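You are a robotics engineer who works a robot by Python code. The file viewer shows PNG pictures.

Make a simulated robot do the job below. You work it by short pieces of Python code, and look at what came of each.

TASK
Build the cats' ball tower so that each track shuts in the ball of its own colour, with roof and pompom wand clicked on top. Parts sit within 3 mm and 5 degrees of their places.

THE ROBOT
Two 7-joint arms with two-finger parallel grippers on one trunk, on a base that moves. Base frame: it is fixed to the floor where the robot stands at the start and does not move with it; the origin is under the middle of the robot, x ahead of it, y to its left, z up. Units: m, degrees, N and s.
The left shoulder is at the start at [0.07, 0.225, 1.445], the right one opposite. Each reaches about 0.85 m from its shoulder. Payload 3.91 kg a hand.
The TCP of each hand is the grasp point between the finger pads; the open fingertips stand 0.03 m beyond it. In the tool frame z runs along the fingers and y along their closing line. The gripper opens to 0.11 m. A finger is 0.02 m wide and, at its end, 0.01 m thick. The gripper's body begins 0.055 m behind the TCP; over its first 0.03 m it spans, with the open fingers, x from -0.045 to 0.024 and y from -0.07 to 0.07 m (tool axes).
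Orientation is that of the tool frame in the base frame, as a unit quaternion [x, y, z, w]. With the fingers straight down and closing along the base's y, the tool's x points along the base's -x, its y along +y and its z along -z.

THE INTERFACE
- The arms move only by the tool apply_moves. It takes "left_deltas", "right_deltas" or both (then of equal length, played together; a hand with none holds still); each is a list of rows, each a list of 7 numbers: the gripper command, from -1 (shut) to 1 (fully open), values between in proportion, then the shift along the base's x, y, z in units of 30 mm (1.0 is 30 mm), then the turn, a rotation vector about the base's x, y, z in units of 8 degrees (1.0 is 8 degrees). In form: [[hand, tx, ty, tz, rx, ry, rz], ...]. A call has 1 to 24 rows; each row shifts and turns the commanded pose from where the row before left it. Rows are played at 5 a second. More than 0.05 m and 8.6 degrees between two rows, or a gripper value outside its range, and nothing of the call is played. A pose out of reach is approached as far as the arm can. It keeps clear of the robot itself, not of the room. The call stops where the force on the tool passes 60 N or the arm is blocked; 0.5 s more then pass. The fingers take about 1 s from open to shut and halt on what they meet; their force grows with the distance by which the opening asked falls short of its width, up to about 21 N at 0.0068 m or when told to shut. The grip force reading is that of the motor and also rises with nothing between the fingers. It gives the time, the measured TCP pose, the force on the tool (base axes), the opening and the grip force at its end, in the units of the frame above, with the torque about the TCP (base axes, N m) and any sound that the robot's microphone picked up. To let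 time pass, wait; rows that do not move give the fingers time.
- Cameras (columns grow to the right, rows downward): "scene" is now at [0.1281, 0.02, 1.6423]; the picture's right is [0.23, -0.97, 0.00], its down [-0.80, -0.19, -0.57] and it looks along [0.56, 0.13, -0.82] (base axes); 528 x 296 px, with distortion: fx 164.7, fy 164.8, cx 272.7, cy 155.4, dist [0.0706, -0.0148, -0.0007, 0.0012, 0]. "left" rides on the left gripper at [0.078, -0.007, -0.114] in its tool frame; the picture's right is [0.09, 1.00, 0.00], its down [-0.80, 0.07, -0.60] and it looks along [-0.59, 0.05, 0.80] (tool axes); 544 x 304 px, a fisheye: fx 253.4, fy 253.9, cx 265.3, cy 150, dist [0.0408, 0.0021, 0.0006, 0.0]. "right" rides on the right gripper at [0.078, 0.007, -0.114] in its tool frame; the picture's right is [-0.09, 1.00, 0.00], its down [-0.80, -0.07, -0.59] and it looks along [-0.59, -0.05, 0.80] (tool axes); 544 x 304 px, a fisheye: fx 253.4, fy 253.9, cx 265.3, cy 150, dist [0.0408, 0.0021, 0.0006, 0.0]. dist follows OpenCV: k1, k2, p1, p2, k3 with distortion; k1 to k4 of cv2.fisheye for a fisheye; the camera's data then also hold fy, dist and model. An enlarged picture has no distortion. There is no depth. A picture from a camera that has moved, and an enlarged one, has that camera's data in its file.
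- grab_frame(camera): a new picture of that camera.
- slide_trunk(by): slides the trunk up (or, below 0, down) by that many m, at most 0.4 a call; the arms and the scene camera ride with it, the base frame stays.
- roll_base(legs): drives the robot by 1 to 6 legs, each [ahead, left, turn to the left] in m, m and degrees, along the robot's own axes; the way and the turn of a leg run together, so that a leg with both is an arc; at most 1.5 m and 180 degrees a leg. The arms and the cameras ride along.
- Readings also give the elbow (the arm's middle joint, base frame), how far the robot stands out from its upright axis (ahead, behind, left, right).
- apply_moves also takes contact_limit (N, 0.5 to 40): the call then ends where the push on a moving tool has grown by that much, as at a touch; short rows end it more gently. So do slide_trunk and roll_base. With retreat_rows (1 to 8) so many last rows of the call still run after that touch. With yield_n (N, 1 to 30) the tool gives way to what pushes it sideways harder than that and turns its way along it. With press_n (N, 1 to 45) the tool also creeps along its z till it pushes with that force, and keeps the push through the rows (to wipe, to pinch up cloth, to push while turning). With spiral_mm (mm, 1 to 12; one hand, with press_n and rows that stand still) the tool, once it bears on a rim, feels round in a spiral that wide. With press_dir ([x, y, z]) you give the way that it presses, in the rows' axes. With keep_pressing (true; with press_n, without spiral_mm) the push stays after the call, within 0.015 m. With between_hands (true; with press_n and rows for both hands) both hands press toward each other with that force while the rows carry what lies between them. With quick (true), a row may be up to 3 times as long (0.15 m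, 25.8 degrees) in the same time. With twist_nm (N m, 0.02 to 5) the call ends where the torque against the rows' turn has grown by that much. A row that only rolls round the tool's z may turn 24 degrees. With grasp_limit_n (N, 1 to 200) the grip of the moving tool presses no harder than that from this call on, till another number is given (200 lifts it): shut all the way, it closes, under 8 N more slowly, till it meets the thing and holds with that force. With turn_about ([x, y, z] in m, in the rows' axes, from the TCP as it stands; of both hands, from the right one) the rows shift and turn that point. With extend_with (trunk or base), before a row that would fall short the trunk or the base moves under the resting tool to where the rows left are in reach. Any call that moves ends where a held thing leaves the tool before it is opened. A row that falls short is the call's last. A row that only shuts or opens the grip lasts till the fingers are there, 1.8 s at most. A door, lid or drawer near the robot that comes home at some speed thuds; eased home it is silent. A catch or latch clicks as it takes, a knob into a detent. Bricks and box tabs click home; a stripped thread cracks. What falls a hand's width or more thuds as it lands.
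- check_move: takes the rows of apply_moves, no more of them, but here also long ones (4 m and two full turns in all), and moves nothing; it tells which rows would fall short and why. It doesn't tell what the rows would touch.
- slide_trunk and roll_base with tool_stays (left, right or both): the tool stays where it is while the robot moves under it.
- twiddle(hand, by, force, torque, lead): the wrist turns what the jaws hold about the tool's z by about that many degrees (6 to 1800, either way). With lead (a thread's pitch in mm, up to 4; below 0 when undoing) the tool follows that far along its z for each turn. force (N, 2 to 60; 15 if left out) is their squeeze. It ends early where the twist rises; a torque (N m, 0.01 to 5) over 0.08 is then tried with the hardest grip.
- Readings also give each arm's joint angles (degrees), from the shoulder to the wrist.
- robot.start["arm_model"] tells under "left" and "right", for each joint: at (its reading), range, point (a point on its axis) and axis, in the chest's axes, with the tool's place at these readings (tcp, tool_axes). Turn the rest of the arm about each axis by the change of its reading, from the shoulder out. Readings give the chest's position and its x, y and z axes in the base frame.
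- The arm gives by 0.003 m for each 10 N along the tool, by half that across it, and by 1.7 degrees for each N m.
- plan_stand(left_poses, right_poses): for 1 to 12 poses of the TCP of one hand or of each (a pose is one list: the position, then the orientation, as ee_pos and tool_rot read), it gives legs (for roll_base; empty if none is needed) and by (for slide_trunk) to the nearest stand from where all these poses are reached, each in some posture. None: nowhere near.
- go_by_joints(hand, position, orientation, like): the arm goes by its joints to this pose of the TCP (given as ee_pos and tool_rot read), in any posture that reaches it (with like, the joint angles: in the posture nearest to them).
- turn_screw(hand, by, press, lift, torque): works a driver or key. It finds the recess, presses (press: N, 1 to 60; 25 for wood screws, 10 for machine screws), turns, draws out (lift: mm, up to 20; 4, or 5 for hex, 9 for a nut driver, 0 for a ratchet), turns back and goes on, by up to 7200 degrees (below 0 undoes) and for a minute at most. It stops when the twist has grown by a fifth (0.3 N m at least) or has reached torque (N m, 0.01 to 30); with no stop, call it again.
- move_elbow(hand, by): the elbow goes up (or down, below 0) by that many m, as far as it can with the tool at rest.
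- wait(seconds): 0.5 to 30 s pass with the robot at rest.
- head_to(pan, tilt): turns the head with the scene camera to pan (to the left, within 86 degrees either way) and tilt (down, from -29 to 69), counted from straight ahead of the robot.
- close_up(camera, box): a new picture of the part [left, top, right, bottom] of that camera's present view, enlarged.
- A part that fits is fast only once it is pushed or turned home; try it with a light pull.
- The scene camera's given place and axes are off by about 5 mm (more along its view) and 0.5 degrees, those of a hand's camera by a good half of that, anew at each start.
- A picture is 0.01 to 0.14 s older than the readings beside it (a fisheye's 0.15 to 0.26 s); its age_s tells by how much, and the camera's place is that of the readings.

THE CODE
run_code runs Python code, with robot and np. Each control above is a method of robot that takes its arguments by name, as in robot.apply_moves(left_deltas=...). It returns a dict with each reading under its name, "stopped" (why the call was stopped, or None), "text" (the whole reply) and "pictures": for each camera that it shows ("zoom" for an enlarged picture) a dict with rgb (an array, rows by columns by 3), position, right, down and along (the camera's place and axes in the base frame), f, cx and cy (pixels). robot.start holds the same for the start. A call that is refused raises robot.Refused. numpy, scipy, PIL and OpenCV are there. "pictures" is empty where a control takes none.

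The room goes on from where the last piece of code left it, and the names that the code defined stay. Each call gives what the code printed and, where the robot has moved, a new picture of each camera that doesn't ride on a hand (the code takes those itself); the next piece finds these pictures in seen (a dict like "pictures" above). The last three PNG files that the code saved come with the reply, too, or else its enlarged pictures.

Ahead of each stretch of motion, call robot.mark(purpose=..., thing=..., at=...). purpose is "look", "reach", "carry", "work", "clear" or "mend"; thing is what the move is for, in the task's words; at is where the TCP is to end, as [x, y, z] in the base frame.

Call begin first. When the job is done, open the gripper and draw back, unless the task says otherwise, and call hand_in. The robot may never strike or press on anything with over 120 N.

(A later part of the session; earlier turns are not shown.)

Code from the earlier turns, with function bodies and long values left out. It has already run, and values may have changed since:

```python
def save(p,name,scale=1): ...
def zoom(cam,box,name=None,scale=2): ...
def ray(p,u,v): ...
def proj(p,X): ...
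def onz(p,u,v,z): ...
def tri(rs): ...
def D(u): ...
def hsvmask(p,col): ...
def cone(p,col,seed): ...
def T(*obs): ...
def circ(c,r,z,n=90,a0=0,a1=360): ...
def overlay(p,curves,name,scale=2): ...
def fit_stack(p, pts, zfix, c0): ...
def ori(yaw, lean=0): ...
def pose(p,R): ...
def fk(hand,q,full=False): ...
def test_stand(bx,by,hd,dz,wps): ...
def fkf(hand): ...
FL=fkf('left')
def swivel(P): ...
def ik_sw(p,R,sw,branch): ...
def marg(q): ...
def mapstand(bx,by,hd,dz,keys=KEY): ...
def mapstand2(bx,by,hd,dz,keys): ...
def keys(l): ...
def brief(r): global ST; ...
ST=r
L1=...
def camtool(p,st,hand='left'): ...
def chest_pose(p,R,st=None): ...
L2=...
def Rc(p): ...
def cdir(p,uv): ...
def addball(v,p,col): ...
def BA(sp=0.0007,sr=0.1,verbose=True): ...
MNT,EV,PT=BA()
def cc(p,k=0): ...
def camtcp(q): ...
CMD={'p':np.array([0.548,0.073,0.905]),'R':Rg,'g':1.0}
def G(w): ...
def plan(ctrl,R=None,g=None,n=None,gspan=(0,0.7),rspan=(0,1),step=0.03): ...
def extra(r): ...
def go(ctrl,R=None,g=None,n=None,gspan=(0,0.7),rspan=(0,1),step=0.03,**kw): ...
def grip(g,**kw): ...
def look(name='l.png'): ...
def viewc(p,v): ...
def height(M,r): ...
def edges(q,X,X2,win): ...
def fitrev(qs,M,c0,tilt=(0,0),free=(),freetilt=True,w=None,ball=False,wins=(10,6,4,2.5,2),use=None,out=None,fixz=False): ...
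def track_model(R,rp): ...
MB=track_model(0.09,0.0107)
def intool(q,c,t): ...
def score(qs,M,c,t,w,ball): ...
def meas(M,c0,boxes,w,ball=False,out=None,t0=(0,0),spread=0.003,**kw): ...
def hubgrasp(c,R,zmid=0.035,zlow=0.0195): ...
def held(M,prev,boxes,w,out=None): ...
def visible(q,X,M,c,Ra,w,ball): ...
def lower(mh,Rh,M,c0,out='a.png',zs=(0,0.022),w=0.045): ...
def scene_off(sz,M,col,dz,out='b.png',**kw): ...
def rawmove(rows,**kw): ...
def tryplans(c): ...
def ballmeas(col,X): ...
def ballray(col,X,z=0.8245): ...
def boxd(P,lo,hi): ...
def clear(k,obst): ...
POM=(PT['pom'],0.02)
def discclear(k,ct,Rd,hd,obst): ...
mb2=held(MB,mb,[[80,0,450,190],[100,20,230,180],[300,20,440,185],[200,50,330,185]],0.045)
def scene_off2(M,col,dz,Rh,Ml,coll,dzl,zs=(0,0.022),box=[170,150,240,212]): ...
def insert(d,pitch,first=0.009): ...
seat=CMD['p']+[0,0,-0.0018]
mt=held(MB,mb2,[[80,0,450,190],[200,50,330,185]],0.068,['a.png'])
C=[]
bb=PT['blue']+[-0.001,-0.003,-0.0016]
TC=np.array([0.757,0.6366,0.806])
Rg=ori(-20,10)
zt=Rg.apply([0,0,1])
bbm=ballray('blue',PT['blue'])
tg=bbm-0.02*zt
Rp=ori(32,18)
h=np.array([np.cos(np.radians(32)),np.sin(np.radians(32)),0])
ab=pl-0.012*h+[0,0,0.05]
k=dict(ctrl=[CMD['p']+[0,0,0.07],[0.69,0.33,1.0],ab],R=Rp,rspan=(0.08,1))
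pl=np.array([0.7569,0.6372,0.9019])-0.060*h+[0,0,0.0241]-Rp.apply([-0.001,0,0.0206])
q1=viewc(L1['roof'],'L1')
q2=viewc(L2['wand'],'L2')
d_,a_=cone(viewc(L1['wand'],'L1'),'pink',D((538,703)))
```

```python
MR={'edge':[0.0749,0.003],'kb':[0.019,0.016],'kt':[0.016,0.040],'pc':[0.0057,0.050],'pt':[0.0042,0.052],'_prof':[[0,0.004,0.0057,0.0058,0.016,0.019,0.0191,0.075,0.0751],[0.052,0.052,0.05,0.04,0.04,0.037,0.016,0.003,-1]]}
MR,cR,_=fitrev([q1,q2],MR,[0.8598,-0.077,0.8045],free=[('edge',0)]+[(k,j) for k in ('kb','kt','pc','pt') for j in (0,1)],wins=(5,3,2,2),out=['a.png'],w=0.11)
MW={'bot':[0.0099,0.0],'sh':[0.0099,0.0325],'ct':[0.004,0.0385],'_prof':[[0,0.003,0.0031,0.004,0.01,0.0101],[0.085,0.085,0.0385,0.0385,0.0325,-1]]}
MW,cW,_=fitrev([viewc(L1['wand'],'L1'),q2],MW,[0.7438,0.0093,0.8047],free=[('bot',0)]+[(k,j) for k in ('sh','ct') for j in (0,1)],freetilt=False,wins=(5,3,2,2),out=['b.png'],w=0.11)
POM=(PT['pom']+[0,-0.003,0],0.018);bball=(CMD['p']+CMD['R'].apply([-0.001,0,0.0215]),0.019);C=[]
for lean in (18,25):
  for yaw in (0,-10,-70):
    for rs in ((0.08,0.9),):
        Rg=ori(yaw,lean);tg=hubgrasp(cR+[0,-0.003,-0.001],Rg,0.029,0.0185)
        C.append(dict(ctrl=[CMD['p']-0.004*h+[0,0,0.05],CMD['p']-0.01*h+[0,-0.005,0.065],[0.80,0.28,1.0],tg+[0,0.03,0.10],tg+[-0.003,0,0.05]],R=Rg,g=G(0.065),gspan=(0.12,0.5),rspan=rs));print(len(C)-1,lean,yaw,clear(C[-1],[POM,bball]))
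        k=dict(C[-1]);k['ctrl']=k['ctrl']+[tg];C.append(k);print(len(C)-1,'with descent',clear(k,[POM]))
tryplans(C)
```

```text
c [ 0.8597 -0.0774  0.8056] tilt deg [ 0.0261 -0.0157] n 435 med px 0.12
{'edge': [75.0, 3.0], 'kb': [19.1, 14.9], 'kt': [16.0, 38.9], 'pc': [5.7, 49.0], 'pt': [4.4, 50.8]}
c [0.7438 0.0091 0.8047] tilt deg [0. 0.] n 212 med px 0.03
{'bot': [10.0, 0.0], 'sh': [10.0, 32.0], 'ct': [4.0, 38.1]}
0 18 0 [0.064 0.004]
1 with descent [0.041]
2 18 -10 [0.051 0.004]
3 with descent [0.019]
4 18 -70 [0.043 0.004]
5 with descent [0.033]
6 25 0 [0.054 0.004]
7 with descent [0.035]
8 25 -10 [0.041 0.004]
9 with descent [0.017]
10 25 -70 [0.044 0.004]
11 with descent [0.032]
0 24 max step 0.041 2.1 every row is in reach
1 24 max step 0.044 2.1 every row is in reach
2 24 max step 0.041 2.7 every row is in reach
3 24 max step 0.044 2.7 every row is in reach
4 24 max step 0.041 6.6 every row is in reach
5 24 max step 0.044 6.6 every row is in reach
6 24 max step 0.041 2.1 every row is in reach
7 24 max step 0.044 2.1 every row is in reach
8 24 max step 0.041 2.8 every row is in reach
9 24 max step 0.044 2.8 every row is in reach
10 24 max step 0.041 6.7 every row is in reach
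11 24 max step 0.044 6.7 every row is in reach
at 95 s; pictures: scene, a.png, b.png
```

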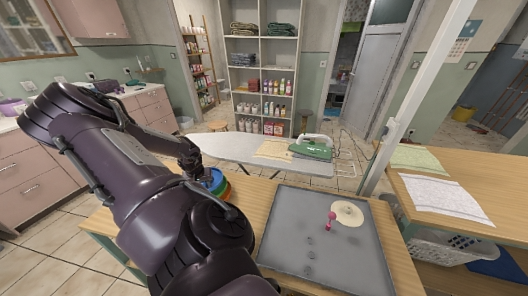

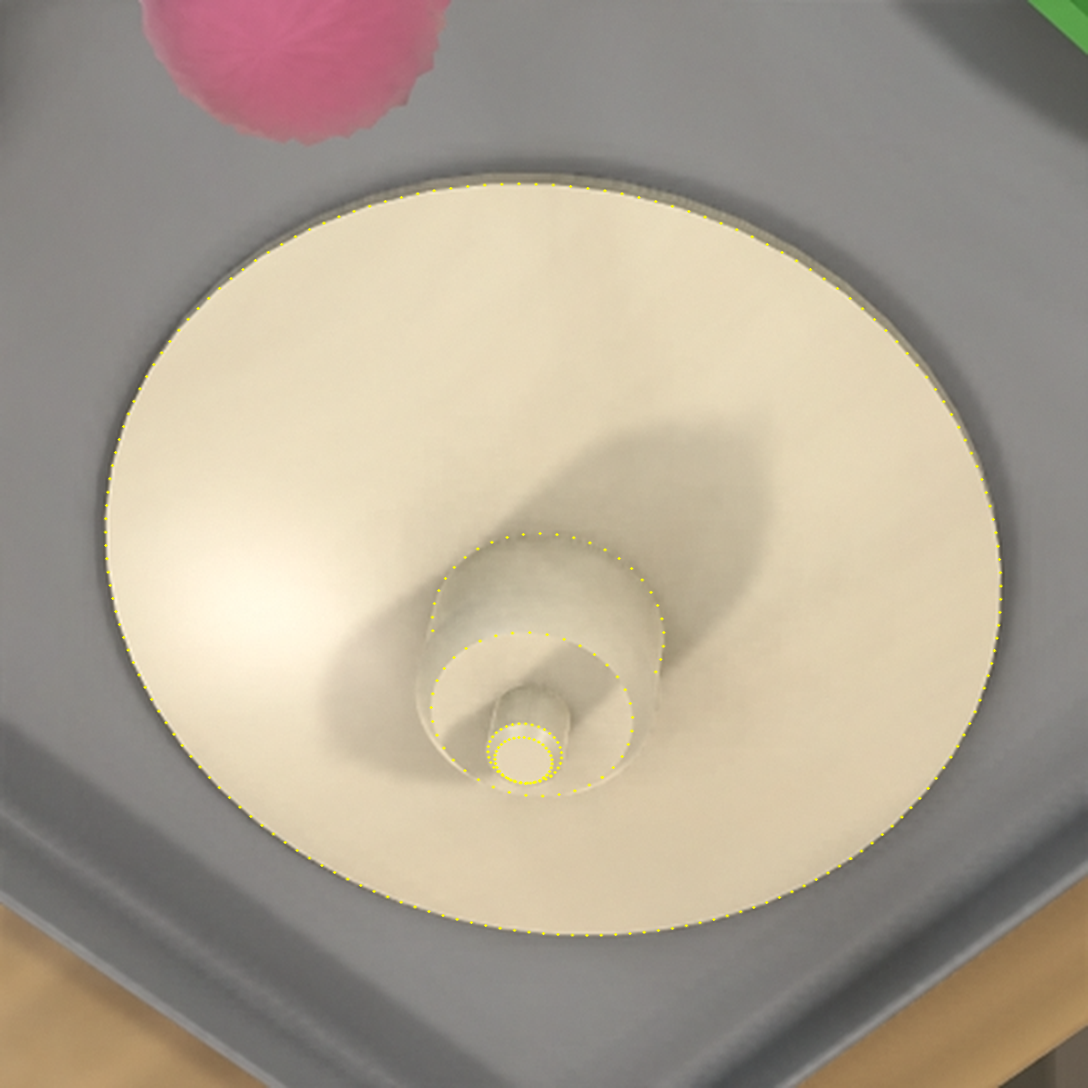

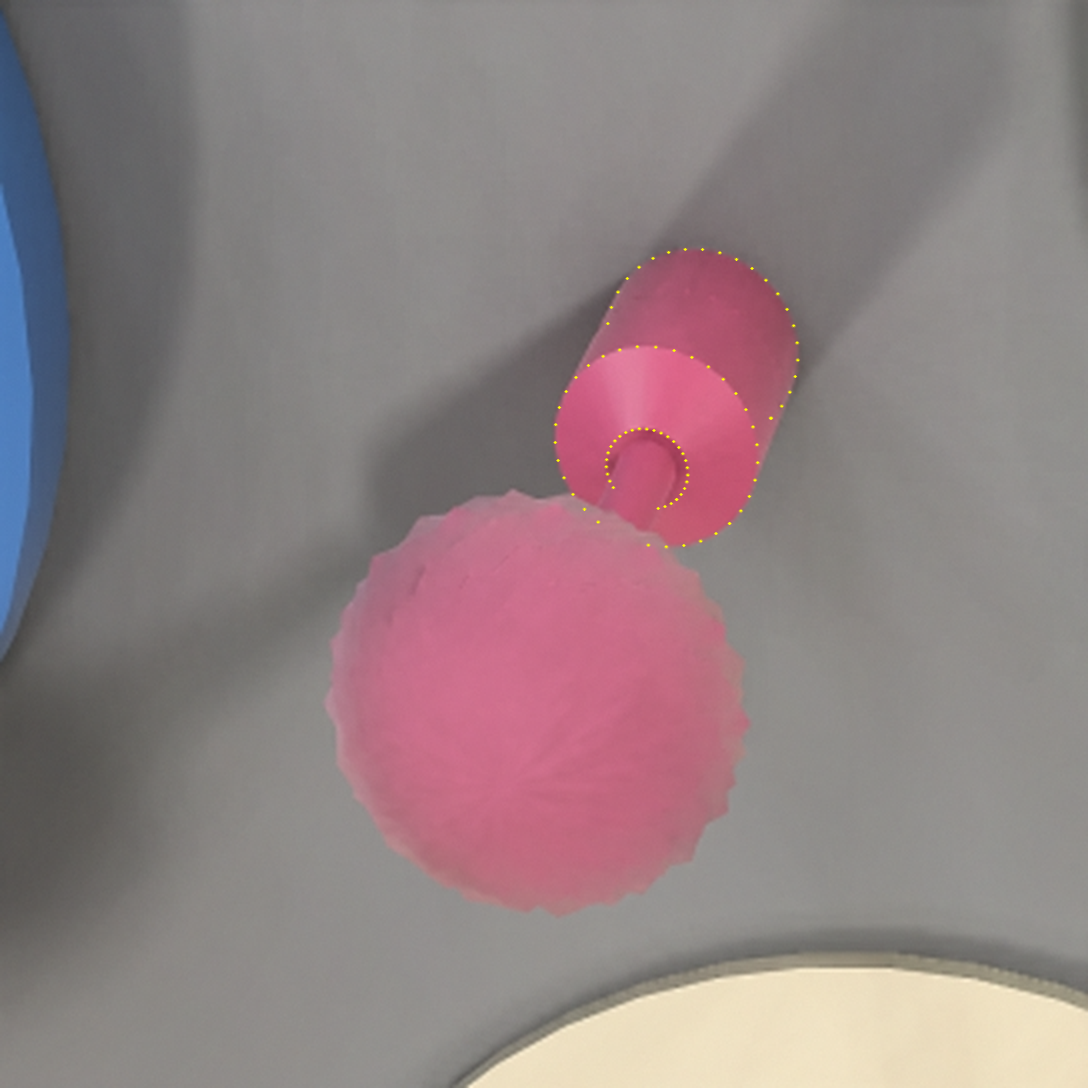

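```python
MR['_prof']=[MR['_prof'][0],[0.051,0.051,0.049,0.039,0.039,0.035,0.015,0.003,-1]]
Rg=ori(3,18);tg=hubgrasp(cR+[0,-0.003,-0.0015],Rg,0.0275,0.0172)
k=dict(ctrl=[CMD['p']-0.004*h+[0,0,0.05],CMD['p']-0.01*h+[0,-0.005,0.065],[0.80,0.28,1.0],tg+[0,0.03,0.10],tg+[-0.003,0,0.05]],R=Rg,g=G(0.065),gspan=(0.12,0.5),rspan=(0.08,0.9))
print(clear(k,[POM,bball]))
robot.mark(purpose='reach',thing='roof',at=tg.tolist())
go(**k);print(swivel(FL(ST['left_joint angles'])[2]))
p=look()
m=meas(MR,cR,[[140,0,390,170],[215,40,315,135]],0.065,False,['a.png'])
SB=zoom('scene',[170,150,240,212],'b.png')
```

```text
[0.06  0.004]
t 100.7 stopped None pos [0.851, -0.0826, 0.9019] F [-0.2, 0.5, 0.5] T [0.01, -0.01, 0.03] w 0.0658 ff 0.1 q [69.2, 31.8, -70.1, 42.0, -69.5, -32.2, 138.7]
  >> left joints allow a turn about the tool's z of: [350.0, -280.0]
  read-cmd mm [ 1.2 -1.8 -1. ] deg [-0.11 -0.08 -0.12]
103.92994182978032
c [ 0.8595 -0.0776  0.8062] tilt deg [-0.1739  0.1258] n 486 med px 0.25
score 0.81 camtcp-cmd [1.4 2.1 1.2] [-0.11 -0.04  0.  ] 
in tool [0.0224 0.0008 0.0956] [-0.3117  0.0009 -0.9502] 
by cmd [ 0.858  -0.0795  0.8051] axis [0.0028 0.0011 1.    ] by read [ 0.8593 -0.0816  0.8041]
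at 101 s; pictures: scene, l.png, a.png, b.png
```

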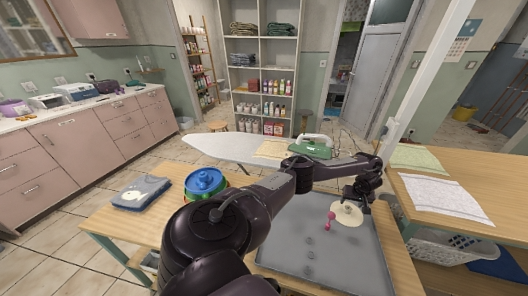

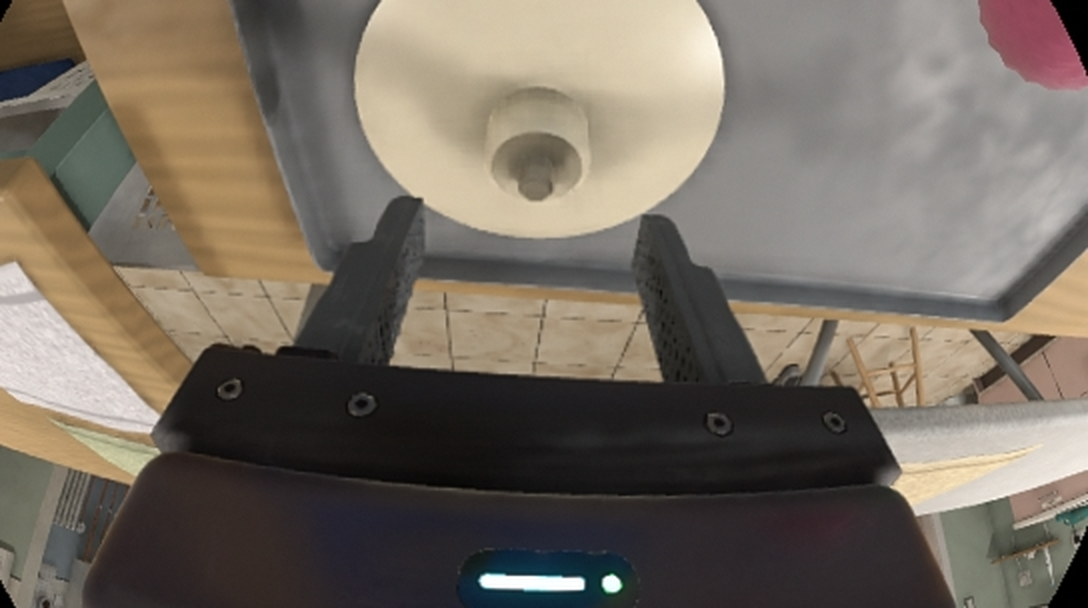

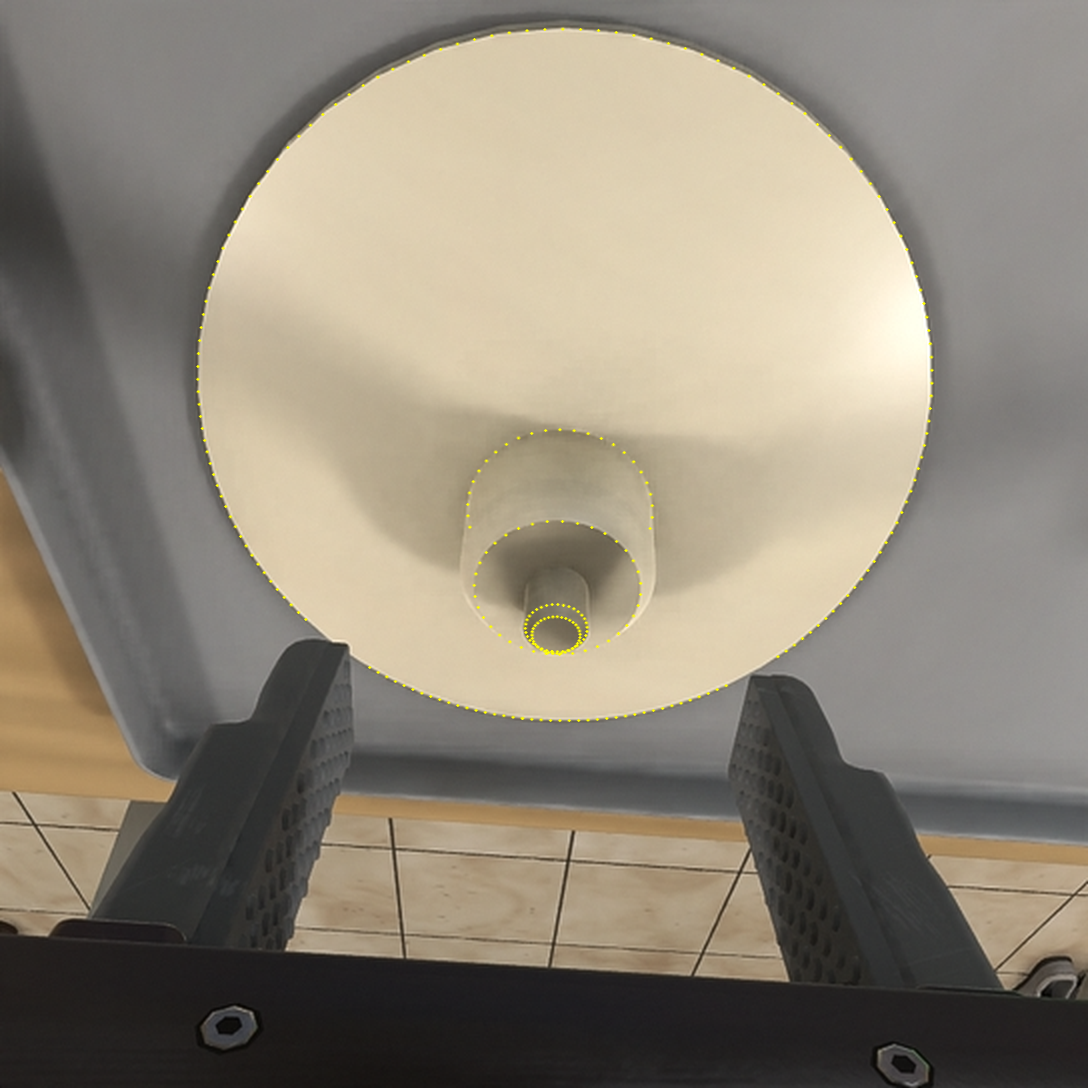

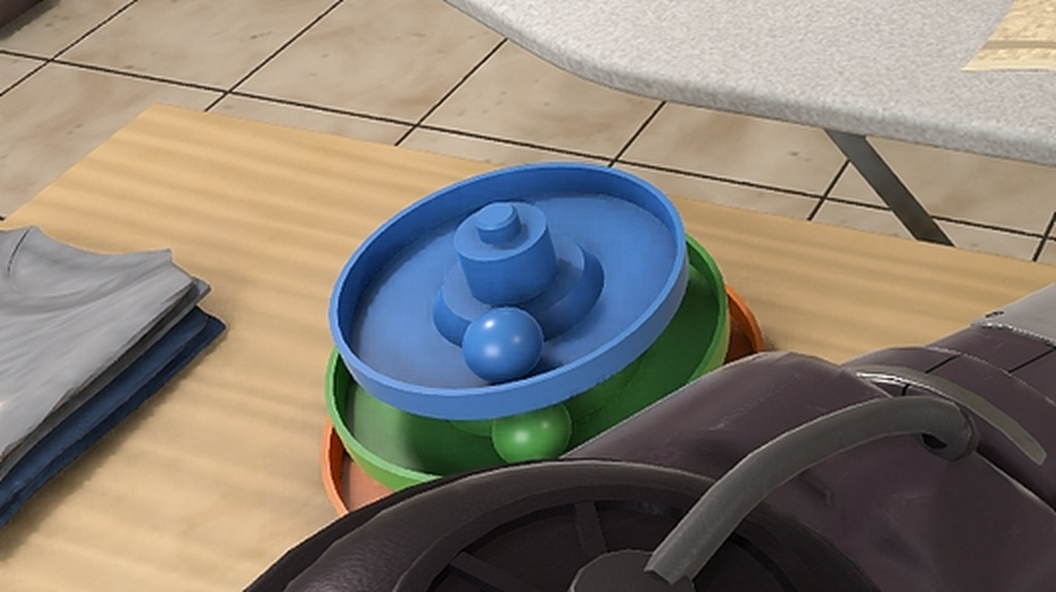

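```python
tg=hubgrasp(m['cmd'],Rg,0.0275,0.017)
robot.mark(purpose='reach',thing='roof',at=tg.tolist())
go([tg],g=G(0.055),n=6)
grip(-1,grasp_limit_n=200)
mr=meas(MR,m['cam'],[[120,5,410,190],[205,70,325,185]],0.038,False,['a.png'])
C=[]
Rp=ori(30,18);fin=TC+[0,0,0.146]-Rp.apply(mr['ct']);ab=fin+[0,0,0.026]
C.append(dict(ctrl=[CMD['p']+[0,0,0.07],CMD['p']+[0.005,0.03,0.125],[0.85,0.28,1.04],ab+[0,0,0.025],ab],R=Rp,rspan=(0.15,0.95)))
print(discclear(C[-1],mr['ct'],0.075,0.022,[(PT['pom'],0.018,0.921),(TC,0.011,0.963),(bball[0],0.019,0.945)]),clear(C[-1],[POM]))
tryplans(C)
```

```text
t 102.3 stopped None pos [0.8507, -0.0811, 0.8533] F [0.2, 0.1, -0.9] T [-0.04, -0.01, -0.02] w 0.0569 ff 0.1 q [65.9, 28.0, -71.2, 34.3, -62.1, -30.3, 133.4]
  >> left joints allow a turn about the tool's z of: [350.0, -280.0]
  read-cmd mm [-0.5 -1.2 -0.4] deg [-0.01  0.04  0.02]
t 104.1 stopped None pos [0.8508, -0.0808, 0.8531] F [-0.1, -1.0, 0.9] T [-0.07, 0.08, 0.0] w 0.0366 ff 21.4 q [65.9, 28.0, -71.2, 34.4, -62.1, -30.5, 133.4]
  >> left joints allow a turn about the tool's z of: [350.0, -280.0]
c [ 0.8598 -0.0776  0.8075] tilt deg [-0.0311  0.0258] n 419 med px 0.26
score 0.81 camtcp-cmd [1.2 2.  3. ] [ 0.16  0.19 -0.12] 
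in tool [ 0.0079 -0.0003  0.0491] [-0.3064  0.0035 -0.9519] 
by cmd [ 0.8588 -0.0798  0.8046] axis [-0.0029  0.0033  1.    ] by read [ 0.8585 -0.0806  0.804 ]
[0.029 0.015 0.033] [0.043]
0 24 max step 0.044 1.8 every row is in reach
at 104 s; pictures: scene, a.png
```

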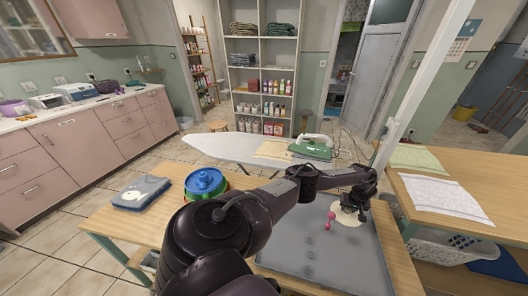

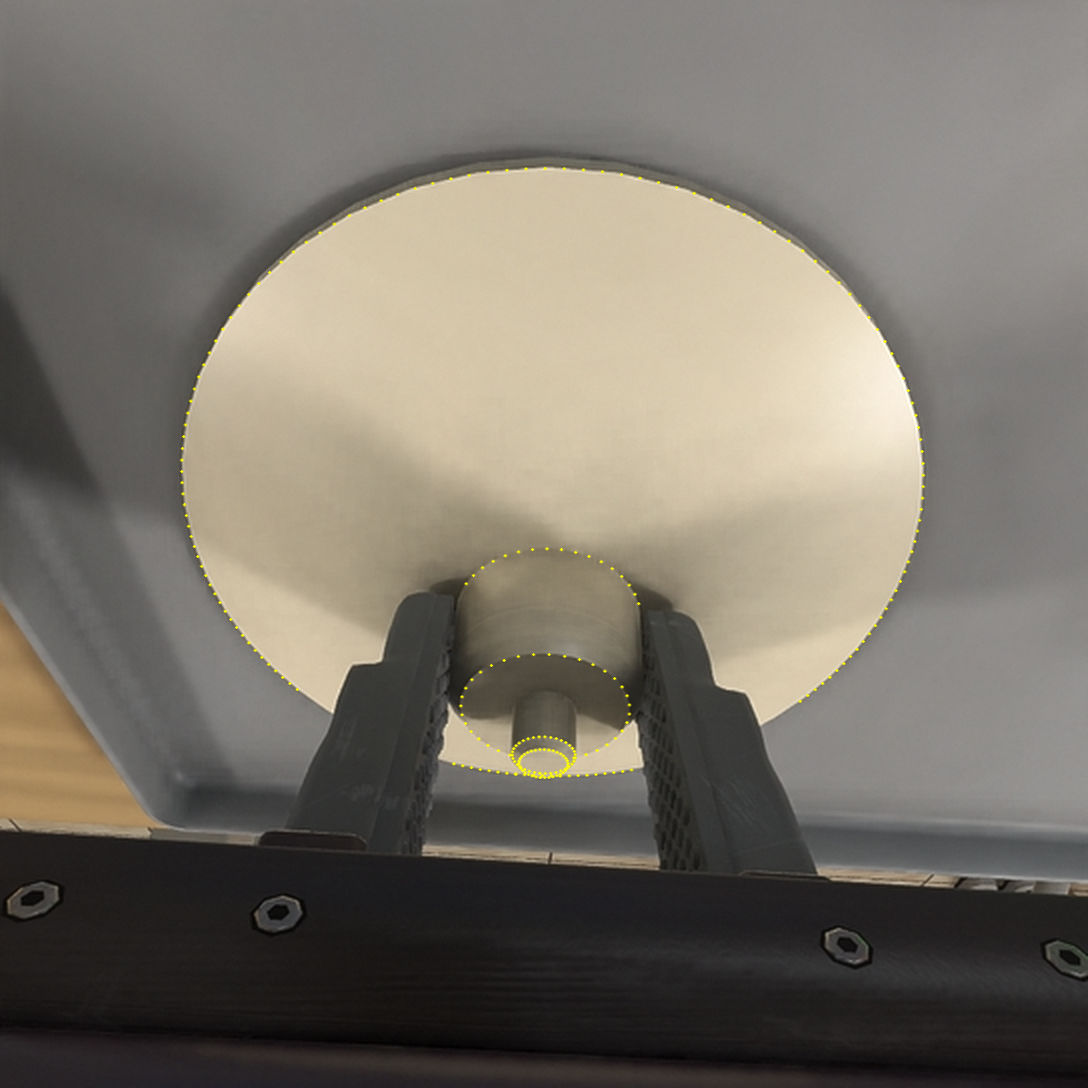

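```python
robot.mark(purpose='carry',thing='roof',at=fin.tolist())
go(**C[0]);print(swivel(FL(ST['left_joint angles'])[2]))
mr2=held(MR,mr,[[90,0,440,190],[205,70,325,185]],0.038)
d=lower(mr2,0.075,MB,[0.756,0.639,0.904],zs=(-0.001,0.003),w=0.038)
```

```text
t 110.0 stopped None pos [0.7505, 0.6327, 1.0275] F [-0.8, 0.1, -0.1] T [0.0, -0.01, 0.0] w 0.0366 ff 21.1 q [73.2, 127.4, -91.5, 76.1, -61.3, 5.3, 118.1]
  >> left joints allow a turn about the tool's z of: [360.0, -70.0]
  read-cmd mm [ 0.2 -0.3  0.4] deg [-0.19 -0.04  0.13]
72.07396070345972
c [0.7565 0.6382 0.9798] tilt deg [-0.1615 -0.2223] n 422 med px 0.24
score 0.82 camtcp-cmd [-0.5  1.6  1.8] [-0.06  0.02  0.09] 
in tool [ 0.0079 -0.0003  0.0491] [-0.3063  0.0037 -0.9519] 
by cmd [0.757  0.6366 0.978 ] axis [-0.0043  0.0018  1.    ] by read [0.7573 0.6361 0.9783]
c [0.7566 0.6372 0.9036] tilt deg [0. 0.] n 180 med px 0.20
score 0.9565217391304348
hand cam: lower - held mm [  0.06  -1.04 -76.18]
at 110 s; pictures: scene, a.png
```

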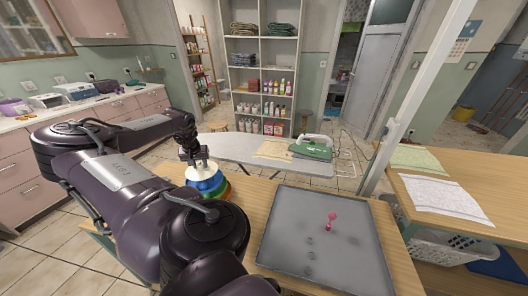

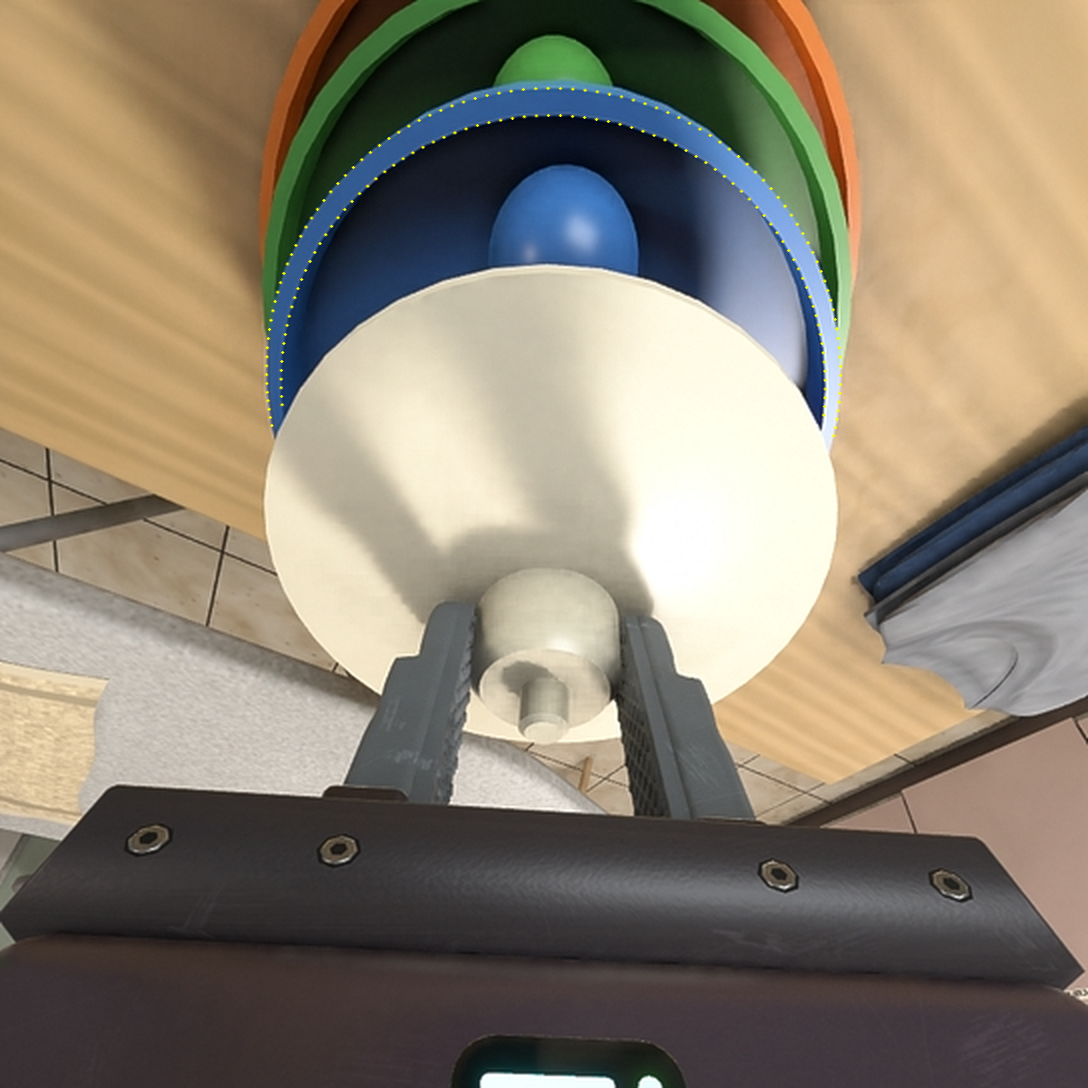

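```python
fin=CMD['p']+d+[0,0,0.05]
robot.mark(purpose='carry',thing='roof',at=fin.tolist())
r=insert(d,0.0505)
mr3=held(MR,mr,[[90,0,440,190],[205,70,325,185]],0.038)
d=lower(mr3,0.075,MB,mr3['cam']-[0,0,0.051],zs=(-0.001,0.003),w=0.038)
assert not r['stopped'] and -d[2]<0.054 and np.linalg.norm(d[:2])<0.0015
seat=CMD['p']+[0,0,d[2]+0.05]
robot.mark(purpose='work',thing='roof',at=seat.tolist())
r=rawmove([[-1,0,0,0,0,0,0]]*5,press_n=15,press_dir=[0,0,-1])
mr3=held(MR,mr,[[90,0,440,190],[205,70,325,185]],0.038)
d=lower(mr3,0.075,MB,mr3['cam']-[0,0,0.05],zs=(-0.001,0.003),w=0.038)
```

```text
every row is in reach
t 112.2 stopped None pos [0.7515, 0.6318, 1.0016] F [-2.1, 0.7, -0.4] T [0.06, 0.1, -0.03] w 0.0366 ff 20.9 q [75.0, 126.2, -96.4, 75.5, -58.0, 4.8, 118.6]
  >> left joints allow a turn about the tool's z of: [360.0, -70.0]
  >> heard: snap
c [0.7569 0.639  0.9536] tilt deg [-0.1173  0.0196] n 422 med px 0.24
score 0.82 camtcp-cmd [0.  3.5 1.3] [-0.01  0.24  0.11] 
in tool [ 0.0079 -0.0003  0.0491] [-0.3067  0.0036 -0.9518] 
by cmd [0.7571 0.6356 0.9523] axis [-0.0039  0.0019  1.    ] by read [0.758  0.6354 0.9524]
c [0.7566 0.6393 0.9025] tilt deg [0. 0.] n 220 med px 0.24
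score 0.708904109589041
hand cam: lower - held mm [ -0.29   0.22 -51.02]
t 113.4 stopped None pos [0.7513, 0.6316, 1.0015] F [-1.8, 2.1, 14.6] T [0.12, 0.04, -0.04] w 0.0366 ff 21.2 q [75.3, 125.9, -97.0, 75.2, -57.2, 4.5, 118.6]
  >> left joints allow a turn about the tool's z of: [360.0, -70.0]
c [0.7562 0.638  0.9536] tilt deg [-0.1702  0.0224] n 424 med px 0.25
score 0.81 camtcp-cmd [-1.8  2.7  1.1] [ 0.18 -0.18 -0.01] 
in tool [ 0.0081 -0.0003  0.049 ] [-0.3149  0.0035 -0.9491] 
by cmd [0.7578 0.6351 0.9524] axis [0.0036 0.0061 1.    ] by read [0.7581 0.6353 0.9525]
c [0.7562 0.6379 0.9032] tilt deg [0. 0.] n 218 med px 0.20
score 0.6838487972508591
hand cam: lower - held mm [  0.04  -0.07 -50.36]
at 113 s; pictures: scene, a.png
```

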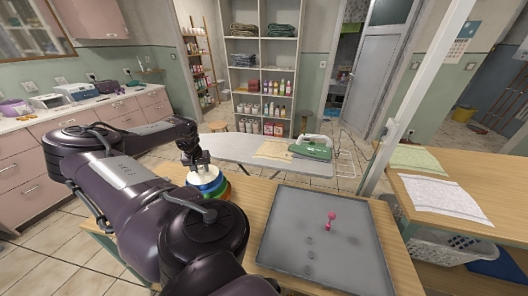

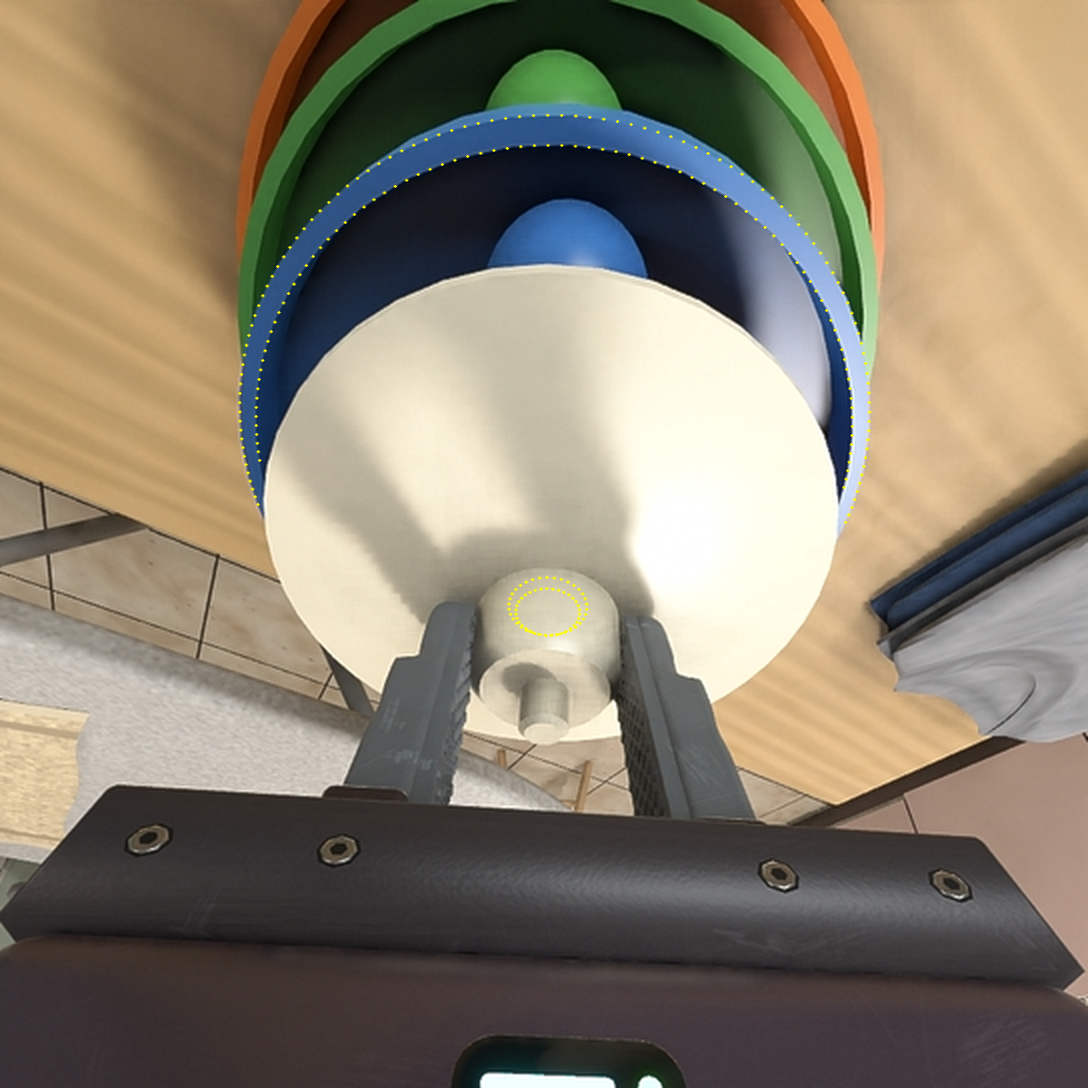

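```python
robot.mark(purpose='work',thing='roof',at=(seat+[0,0,0.001]).tolist())
r=rawmove([[-1,0,0,0.0025/0.03,0,0,0]]*4+[[-1,0,0,0,0,0,0]]*2);print(r.get('left_mean force'))
mr3=held(MR,mr,[[90,0,440,190],[205,70,325,185]],0.038)
d=lower(mr3,0.075,MB,mr3['cam']-[0,0,0.05],zs=(-0.001,0.003),w=0.038)
```

```text
t 114.8 stopped None pos [0.7526, 0.6308, 1.0026] F [-0.4, -0.6, -8.0] T [0.04, 0.03, 0.02] w 0.0366 ff 20.9 q [74.9, 126.3, -96.1, 75.8, -58.0, 4.6, 118.8]
  >> left joints allow a turn about the tool's z of: [360.0, -70.0]
[-0.83, 0.06, -6.28]
c [0.7584 0.6383 0.954 ] tilt deg [-0.354   0.1756] n 416 med px 0.24
score 0.81 camtcp-cmd [ 0.6  3.2 -8.4] [-0.1   0.1   0.06] 
in tool [ 0.0081 -0.0003  0.049 ] [-0.3122  0.0031 -0.95  ] 
by cmd [0.7579 0.6351 0.9624] axis [0.0014 0.0043 1.    ] by read [0.7591 0.6343 0.9535]
c [0.7584 0.6381 0.9038] tilt deg [0. 0.] n 217 med px 0.22
score 0.6746575342465754
hand cam: lower - held mm [ -0.    -0.15 -50.18]
at 115 s; pictures: scene, a.png
```

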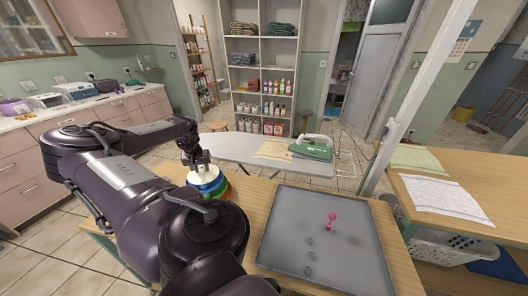

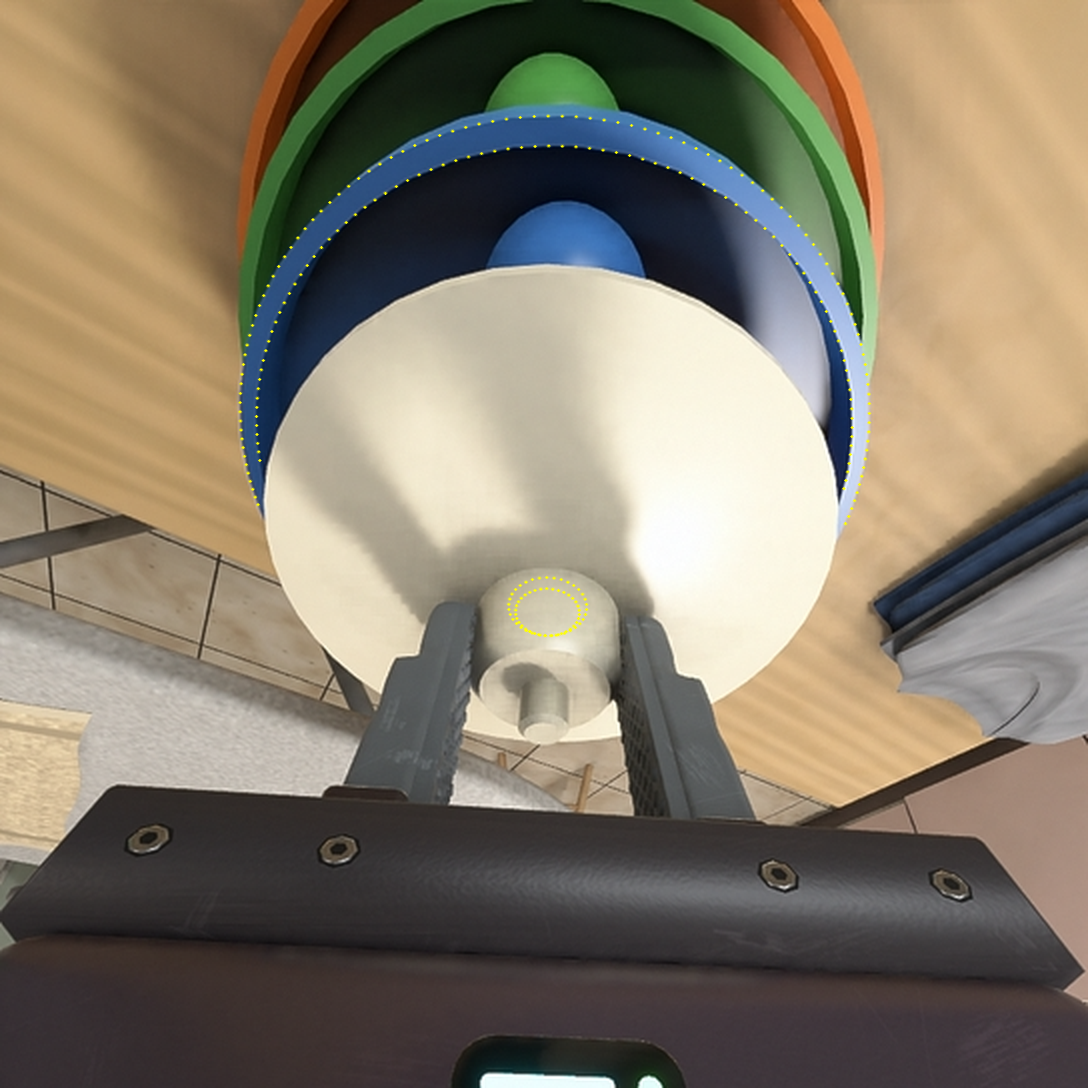

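```python
robot.mark(purpose='clear',thing='roof',at=(seat+[-0.03,-0.02,0.04]).tolist())
r=rawmove([[-1,0,0,-0.0015/0.03,0,0,0],[-1,0,0,-0.0015/0.03,0,0,0],[G(0.06),0,0,0,0,0,0]])
CMD['p']=seat+[0,0,0.001];print(CMD['p'])
mt=held(MR,mr,[[90,0,440,190],[205,70,325,185]],0.06,['a.png'])
RC_=mt['cmd'].copy()
h=np.array([np.cos(np.radians(30)),np.sin(np.radians(30)),0]);C=[]
wb=cW+[0,-0.003,-0.0015]
for yaw in (-15,-30,-40):
  for mid in ([0.72,0.33,0.99],[0.78,0.33,0.97]):
    for rs in ((0.08,0.85),(0.05,0.6)):
        Rg=ori(yaw,50);zt=Rg.apply([0,0,1]);hw=np.array([np.cos(np.radians(yaw)),np.sin(np.radians(yaw)),0]);tg=wb+[0,0,0.021]-0.019*zt
        C.append(dict(ctrl=[CMD['p']-0.02*h+[0,0,0.04],CMD['p']-0.035*h+[0,-0.008,0.05],mid,tg-0.085*hw+[0,0.02,0.05],tg-0.045*hw+[0,0,0.015]],R=Rg,g=G(0.055),rspan=rs));print(len(C)-1,yaw,mid,rs,clear(C[-1],[POM,(RC_+[0,0,0.045],0.008),(RC_+[0,0,0.028],0.022)]))
tryplans(C)
```

```text
t 116.2 stopped None pos [0.7506, 0.631, 1.0009] F [0.0, 0.4, 0.1] T [0.02, 0.0, -0.02] w 0.0597 ff 0.1 q [75.0, 126.3, -96.5, 75.7, -57.7, 4.7, 118.6]
  >> left joints allow a turn about the tool's z of: [360.0, -70.0]
[0.7503 0.632  1.0014]
c [0.7577 0.6366 0.9544] tilt deg [-0.2063  0.1754] n 419 med px 0.26
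score 0.76 camtcp-cmd [-0.5  2.8  2.3] [-0.09  0.05 -0.03] 
in tool [ 0.0078 -0.0023  0.0493] [-0.3117  0.0007 -0.9502] 
by cmd [0.7582 0.6339 0.9521] axis [0.0021 0.002  1.    ] by read [0.7585 0.6328 0.9516]
0 -15 [0.72, 0.33, 0.99] (0.08, 0.85) [0.049 0.02  0.006]
1 -15 [0.72, 0.33, 0.99] (0.05, 0.6) [0.049 0.02  0.006]
2 -15 [0.78, 0.33, 0.97] (0.08, 0.85) [0.045 0.02  0.006]
3 -15 [0.78, 0.33, 0.97] (0.05, 0.6) [0.045 0.02  0.006]
4 -30 [0.72, 0.33, 0.99] (0.08, 0.85) [0.053 0.02  0.006]
5 -30 [0.72, 0.33, 0.99] (0.05, 0.6) [0.053 0.02  0.006]
6 -30 [0.78, 0.33, 0.97] (0.08, 0.85) [0.052 0.02  0.006]
7 -30 [0.78, 0.33, 0.97] (0.05, 0.6) [0.052 0.02  0.006]
8 -40 [0.72, 0.33, 0.99] (0.08, 0.85) [0.055 0.02  0.006]
9 -40 [0.72, 0.33, 0.99] (0.05, 0.6) [0.055 0.02  0.006]
10 -40 [0.78, 0.33, 0.97] (0.08, 0.85) [0.054 0.02  0.006]
11 -40 [0.78, 0.33, 0.97] (0.05, 0.6) [0.054 0.02  0.006]
0 24 max step 0.037 3.8 every row is in reach
1 24 max step 0.037 5.3 every row is in reach
2 24 max step 0.037 3.8 every row is in reach
3 24 max step 0.037 5.3 every row is in reach
4 24 max step 0.036 4.7 every row is in reach
5 24 max step 0.036 6.5 every row is in reach
6 24 max step 0.037 4.7 every row is in reach
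7 24 max step 0.037 6.5 every row is in reach
8 24 max step 0.036 5.3 every row is in reach
9 24 max step 0.036 7.4 every row is in reach
10 24 max step 0.036 5.3 every row is in reach
11 24 max step 0.036 7.4 every row is in reach
at 116 s; pictures: scene, a.png
```

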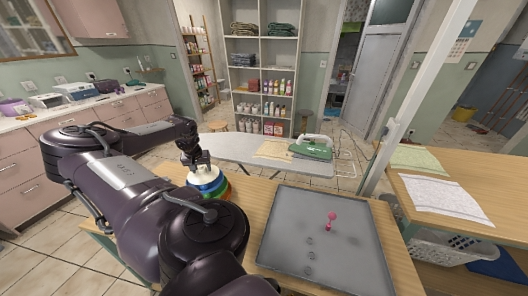

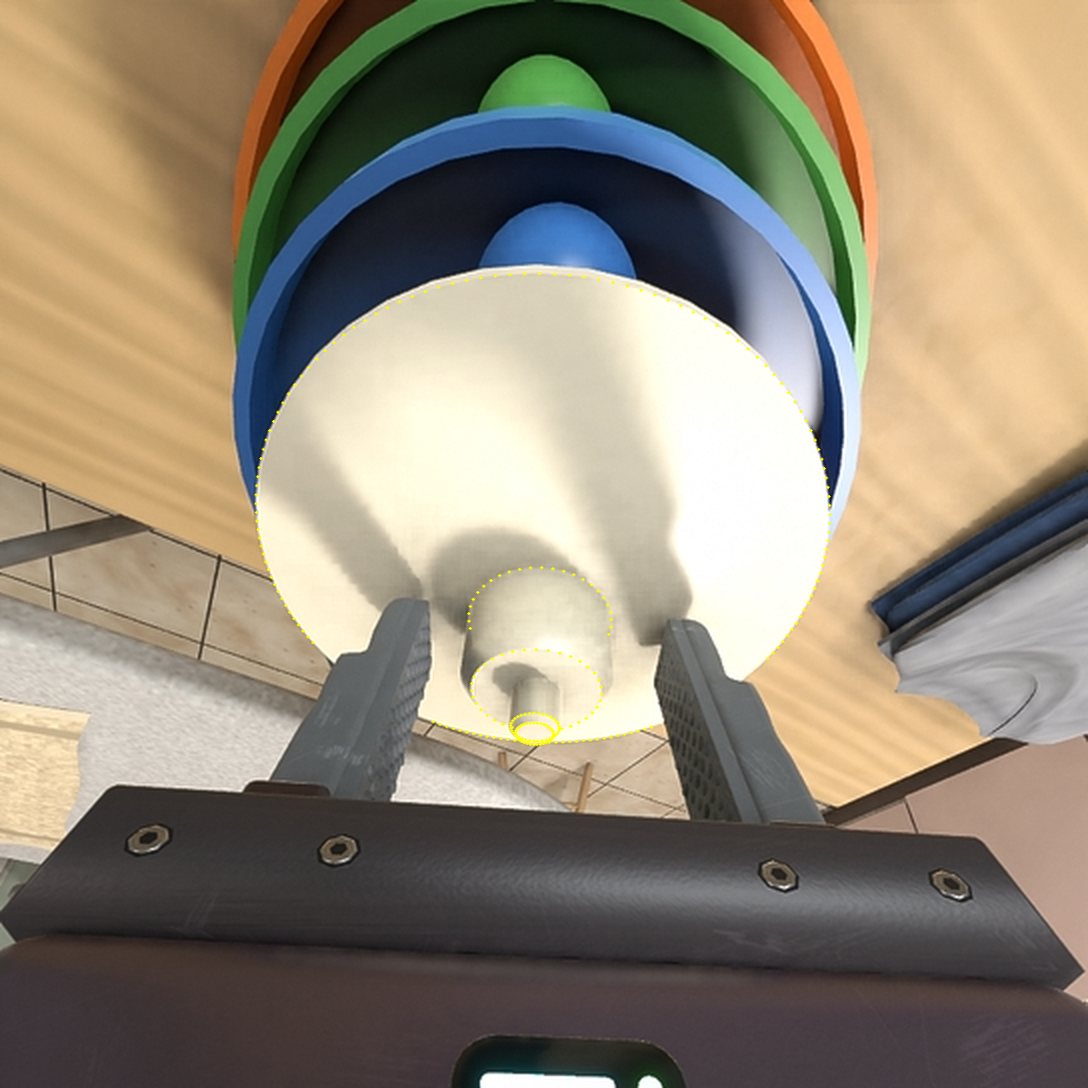

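```python
yaw=-25;Rg=ori(yaw,50);zt=Rg.apply([0,0,1]);hw=np.array([np.cos(np.radians(yaw)),np.sin(np.radians(yaw)),0]);tg=wb+[0,0,0.021]-0.019*zt
k=dict(ctrl=[CMD['p']-0.02*h+[0,0,0.04],CMD['p']-0.035*h+[0,-0.008,0.05],[0.72,0.33,0.99],tg-0.085*hw+[0,0.02,0.05],tg-0.042*hw+[0,0,0.015]],R=Rg,g=G(0.055),rspan=(0.08,0.85),gspan=(0.2,0.6))
robot.mark(purpose='reach',thing='pompom wand',at=tg.tolist())
go(**k);print(swivel(FL(ST['left_joint angles'])[2]))
p=look()
zw=zoom('left',[220,75,312,188],'a.png')
sw_=zoom('scene',[285,185,355,255],'b.png')
```

```text
t 121.2 stopped None pos [0.6934, 0.0284, 0.8529] F [-0.1, 0.0, 0.7] T [-0.03, 0.02, 0.03] w 0.0565 ff 0.0 q [59.5, 68.6, -114.9, 110.9, 16.3, -56.5, 101.7]
  >> left joints allow a turn about the tool's z of: [290.0, -80.0]
  read-cmd mm [ 0.9 -1.6  1.5] deg [0.1  0.47 0.15]
61.0477799195852
at 121 s; pictures: scene, l.png, a.png, b.png
```

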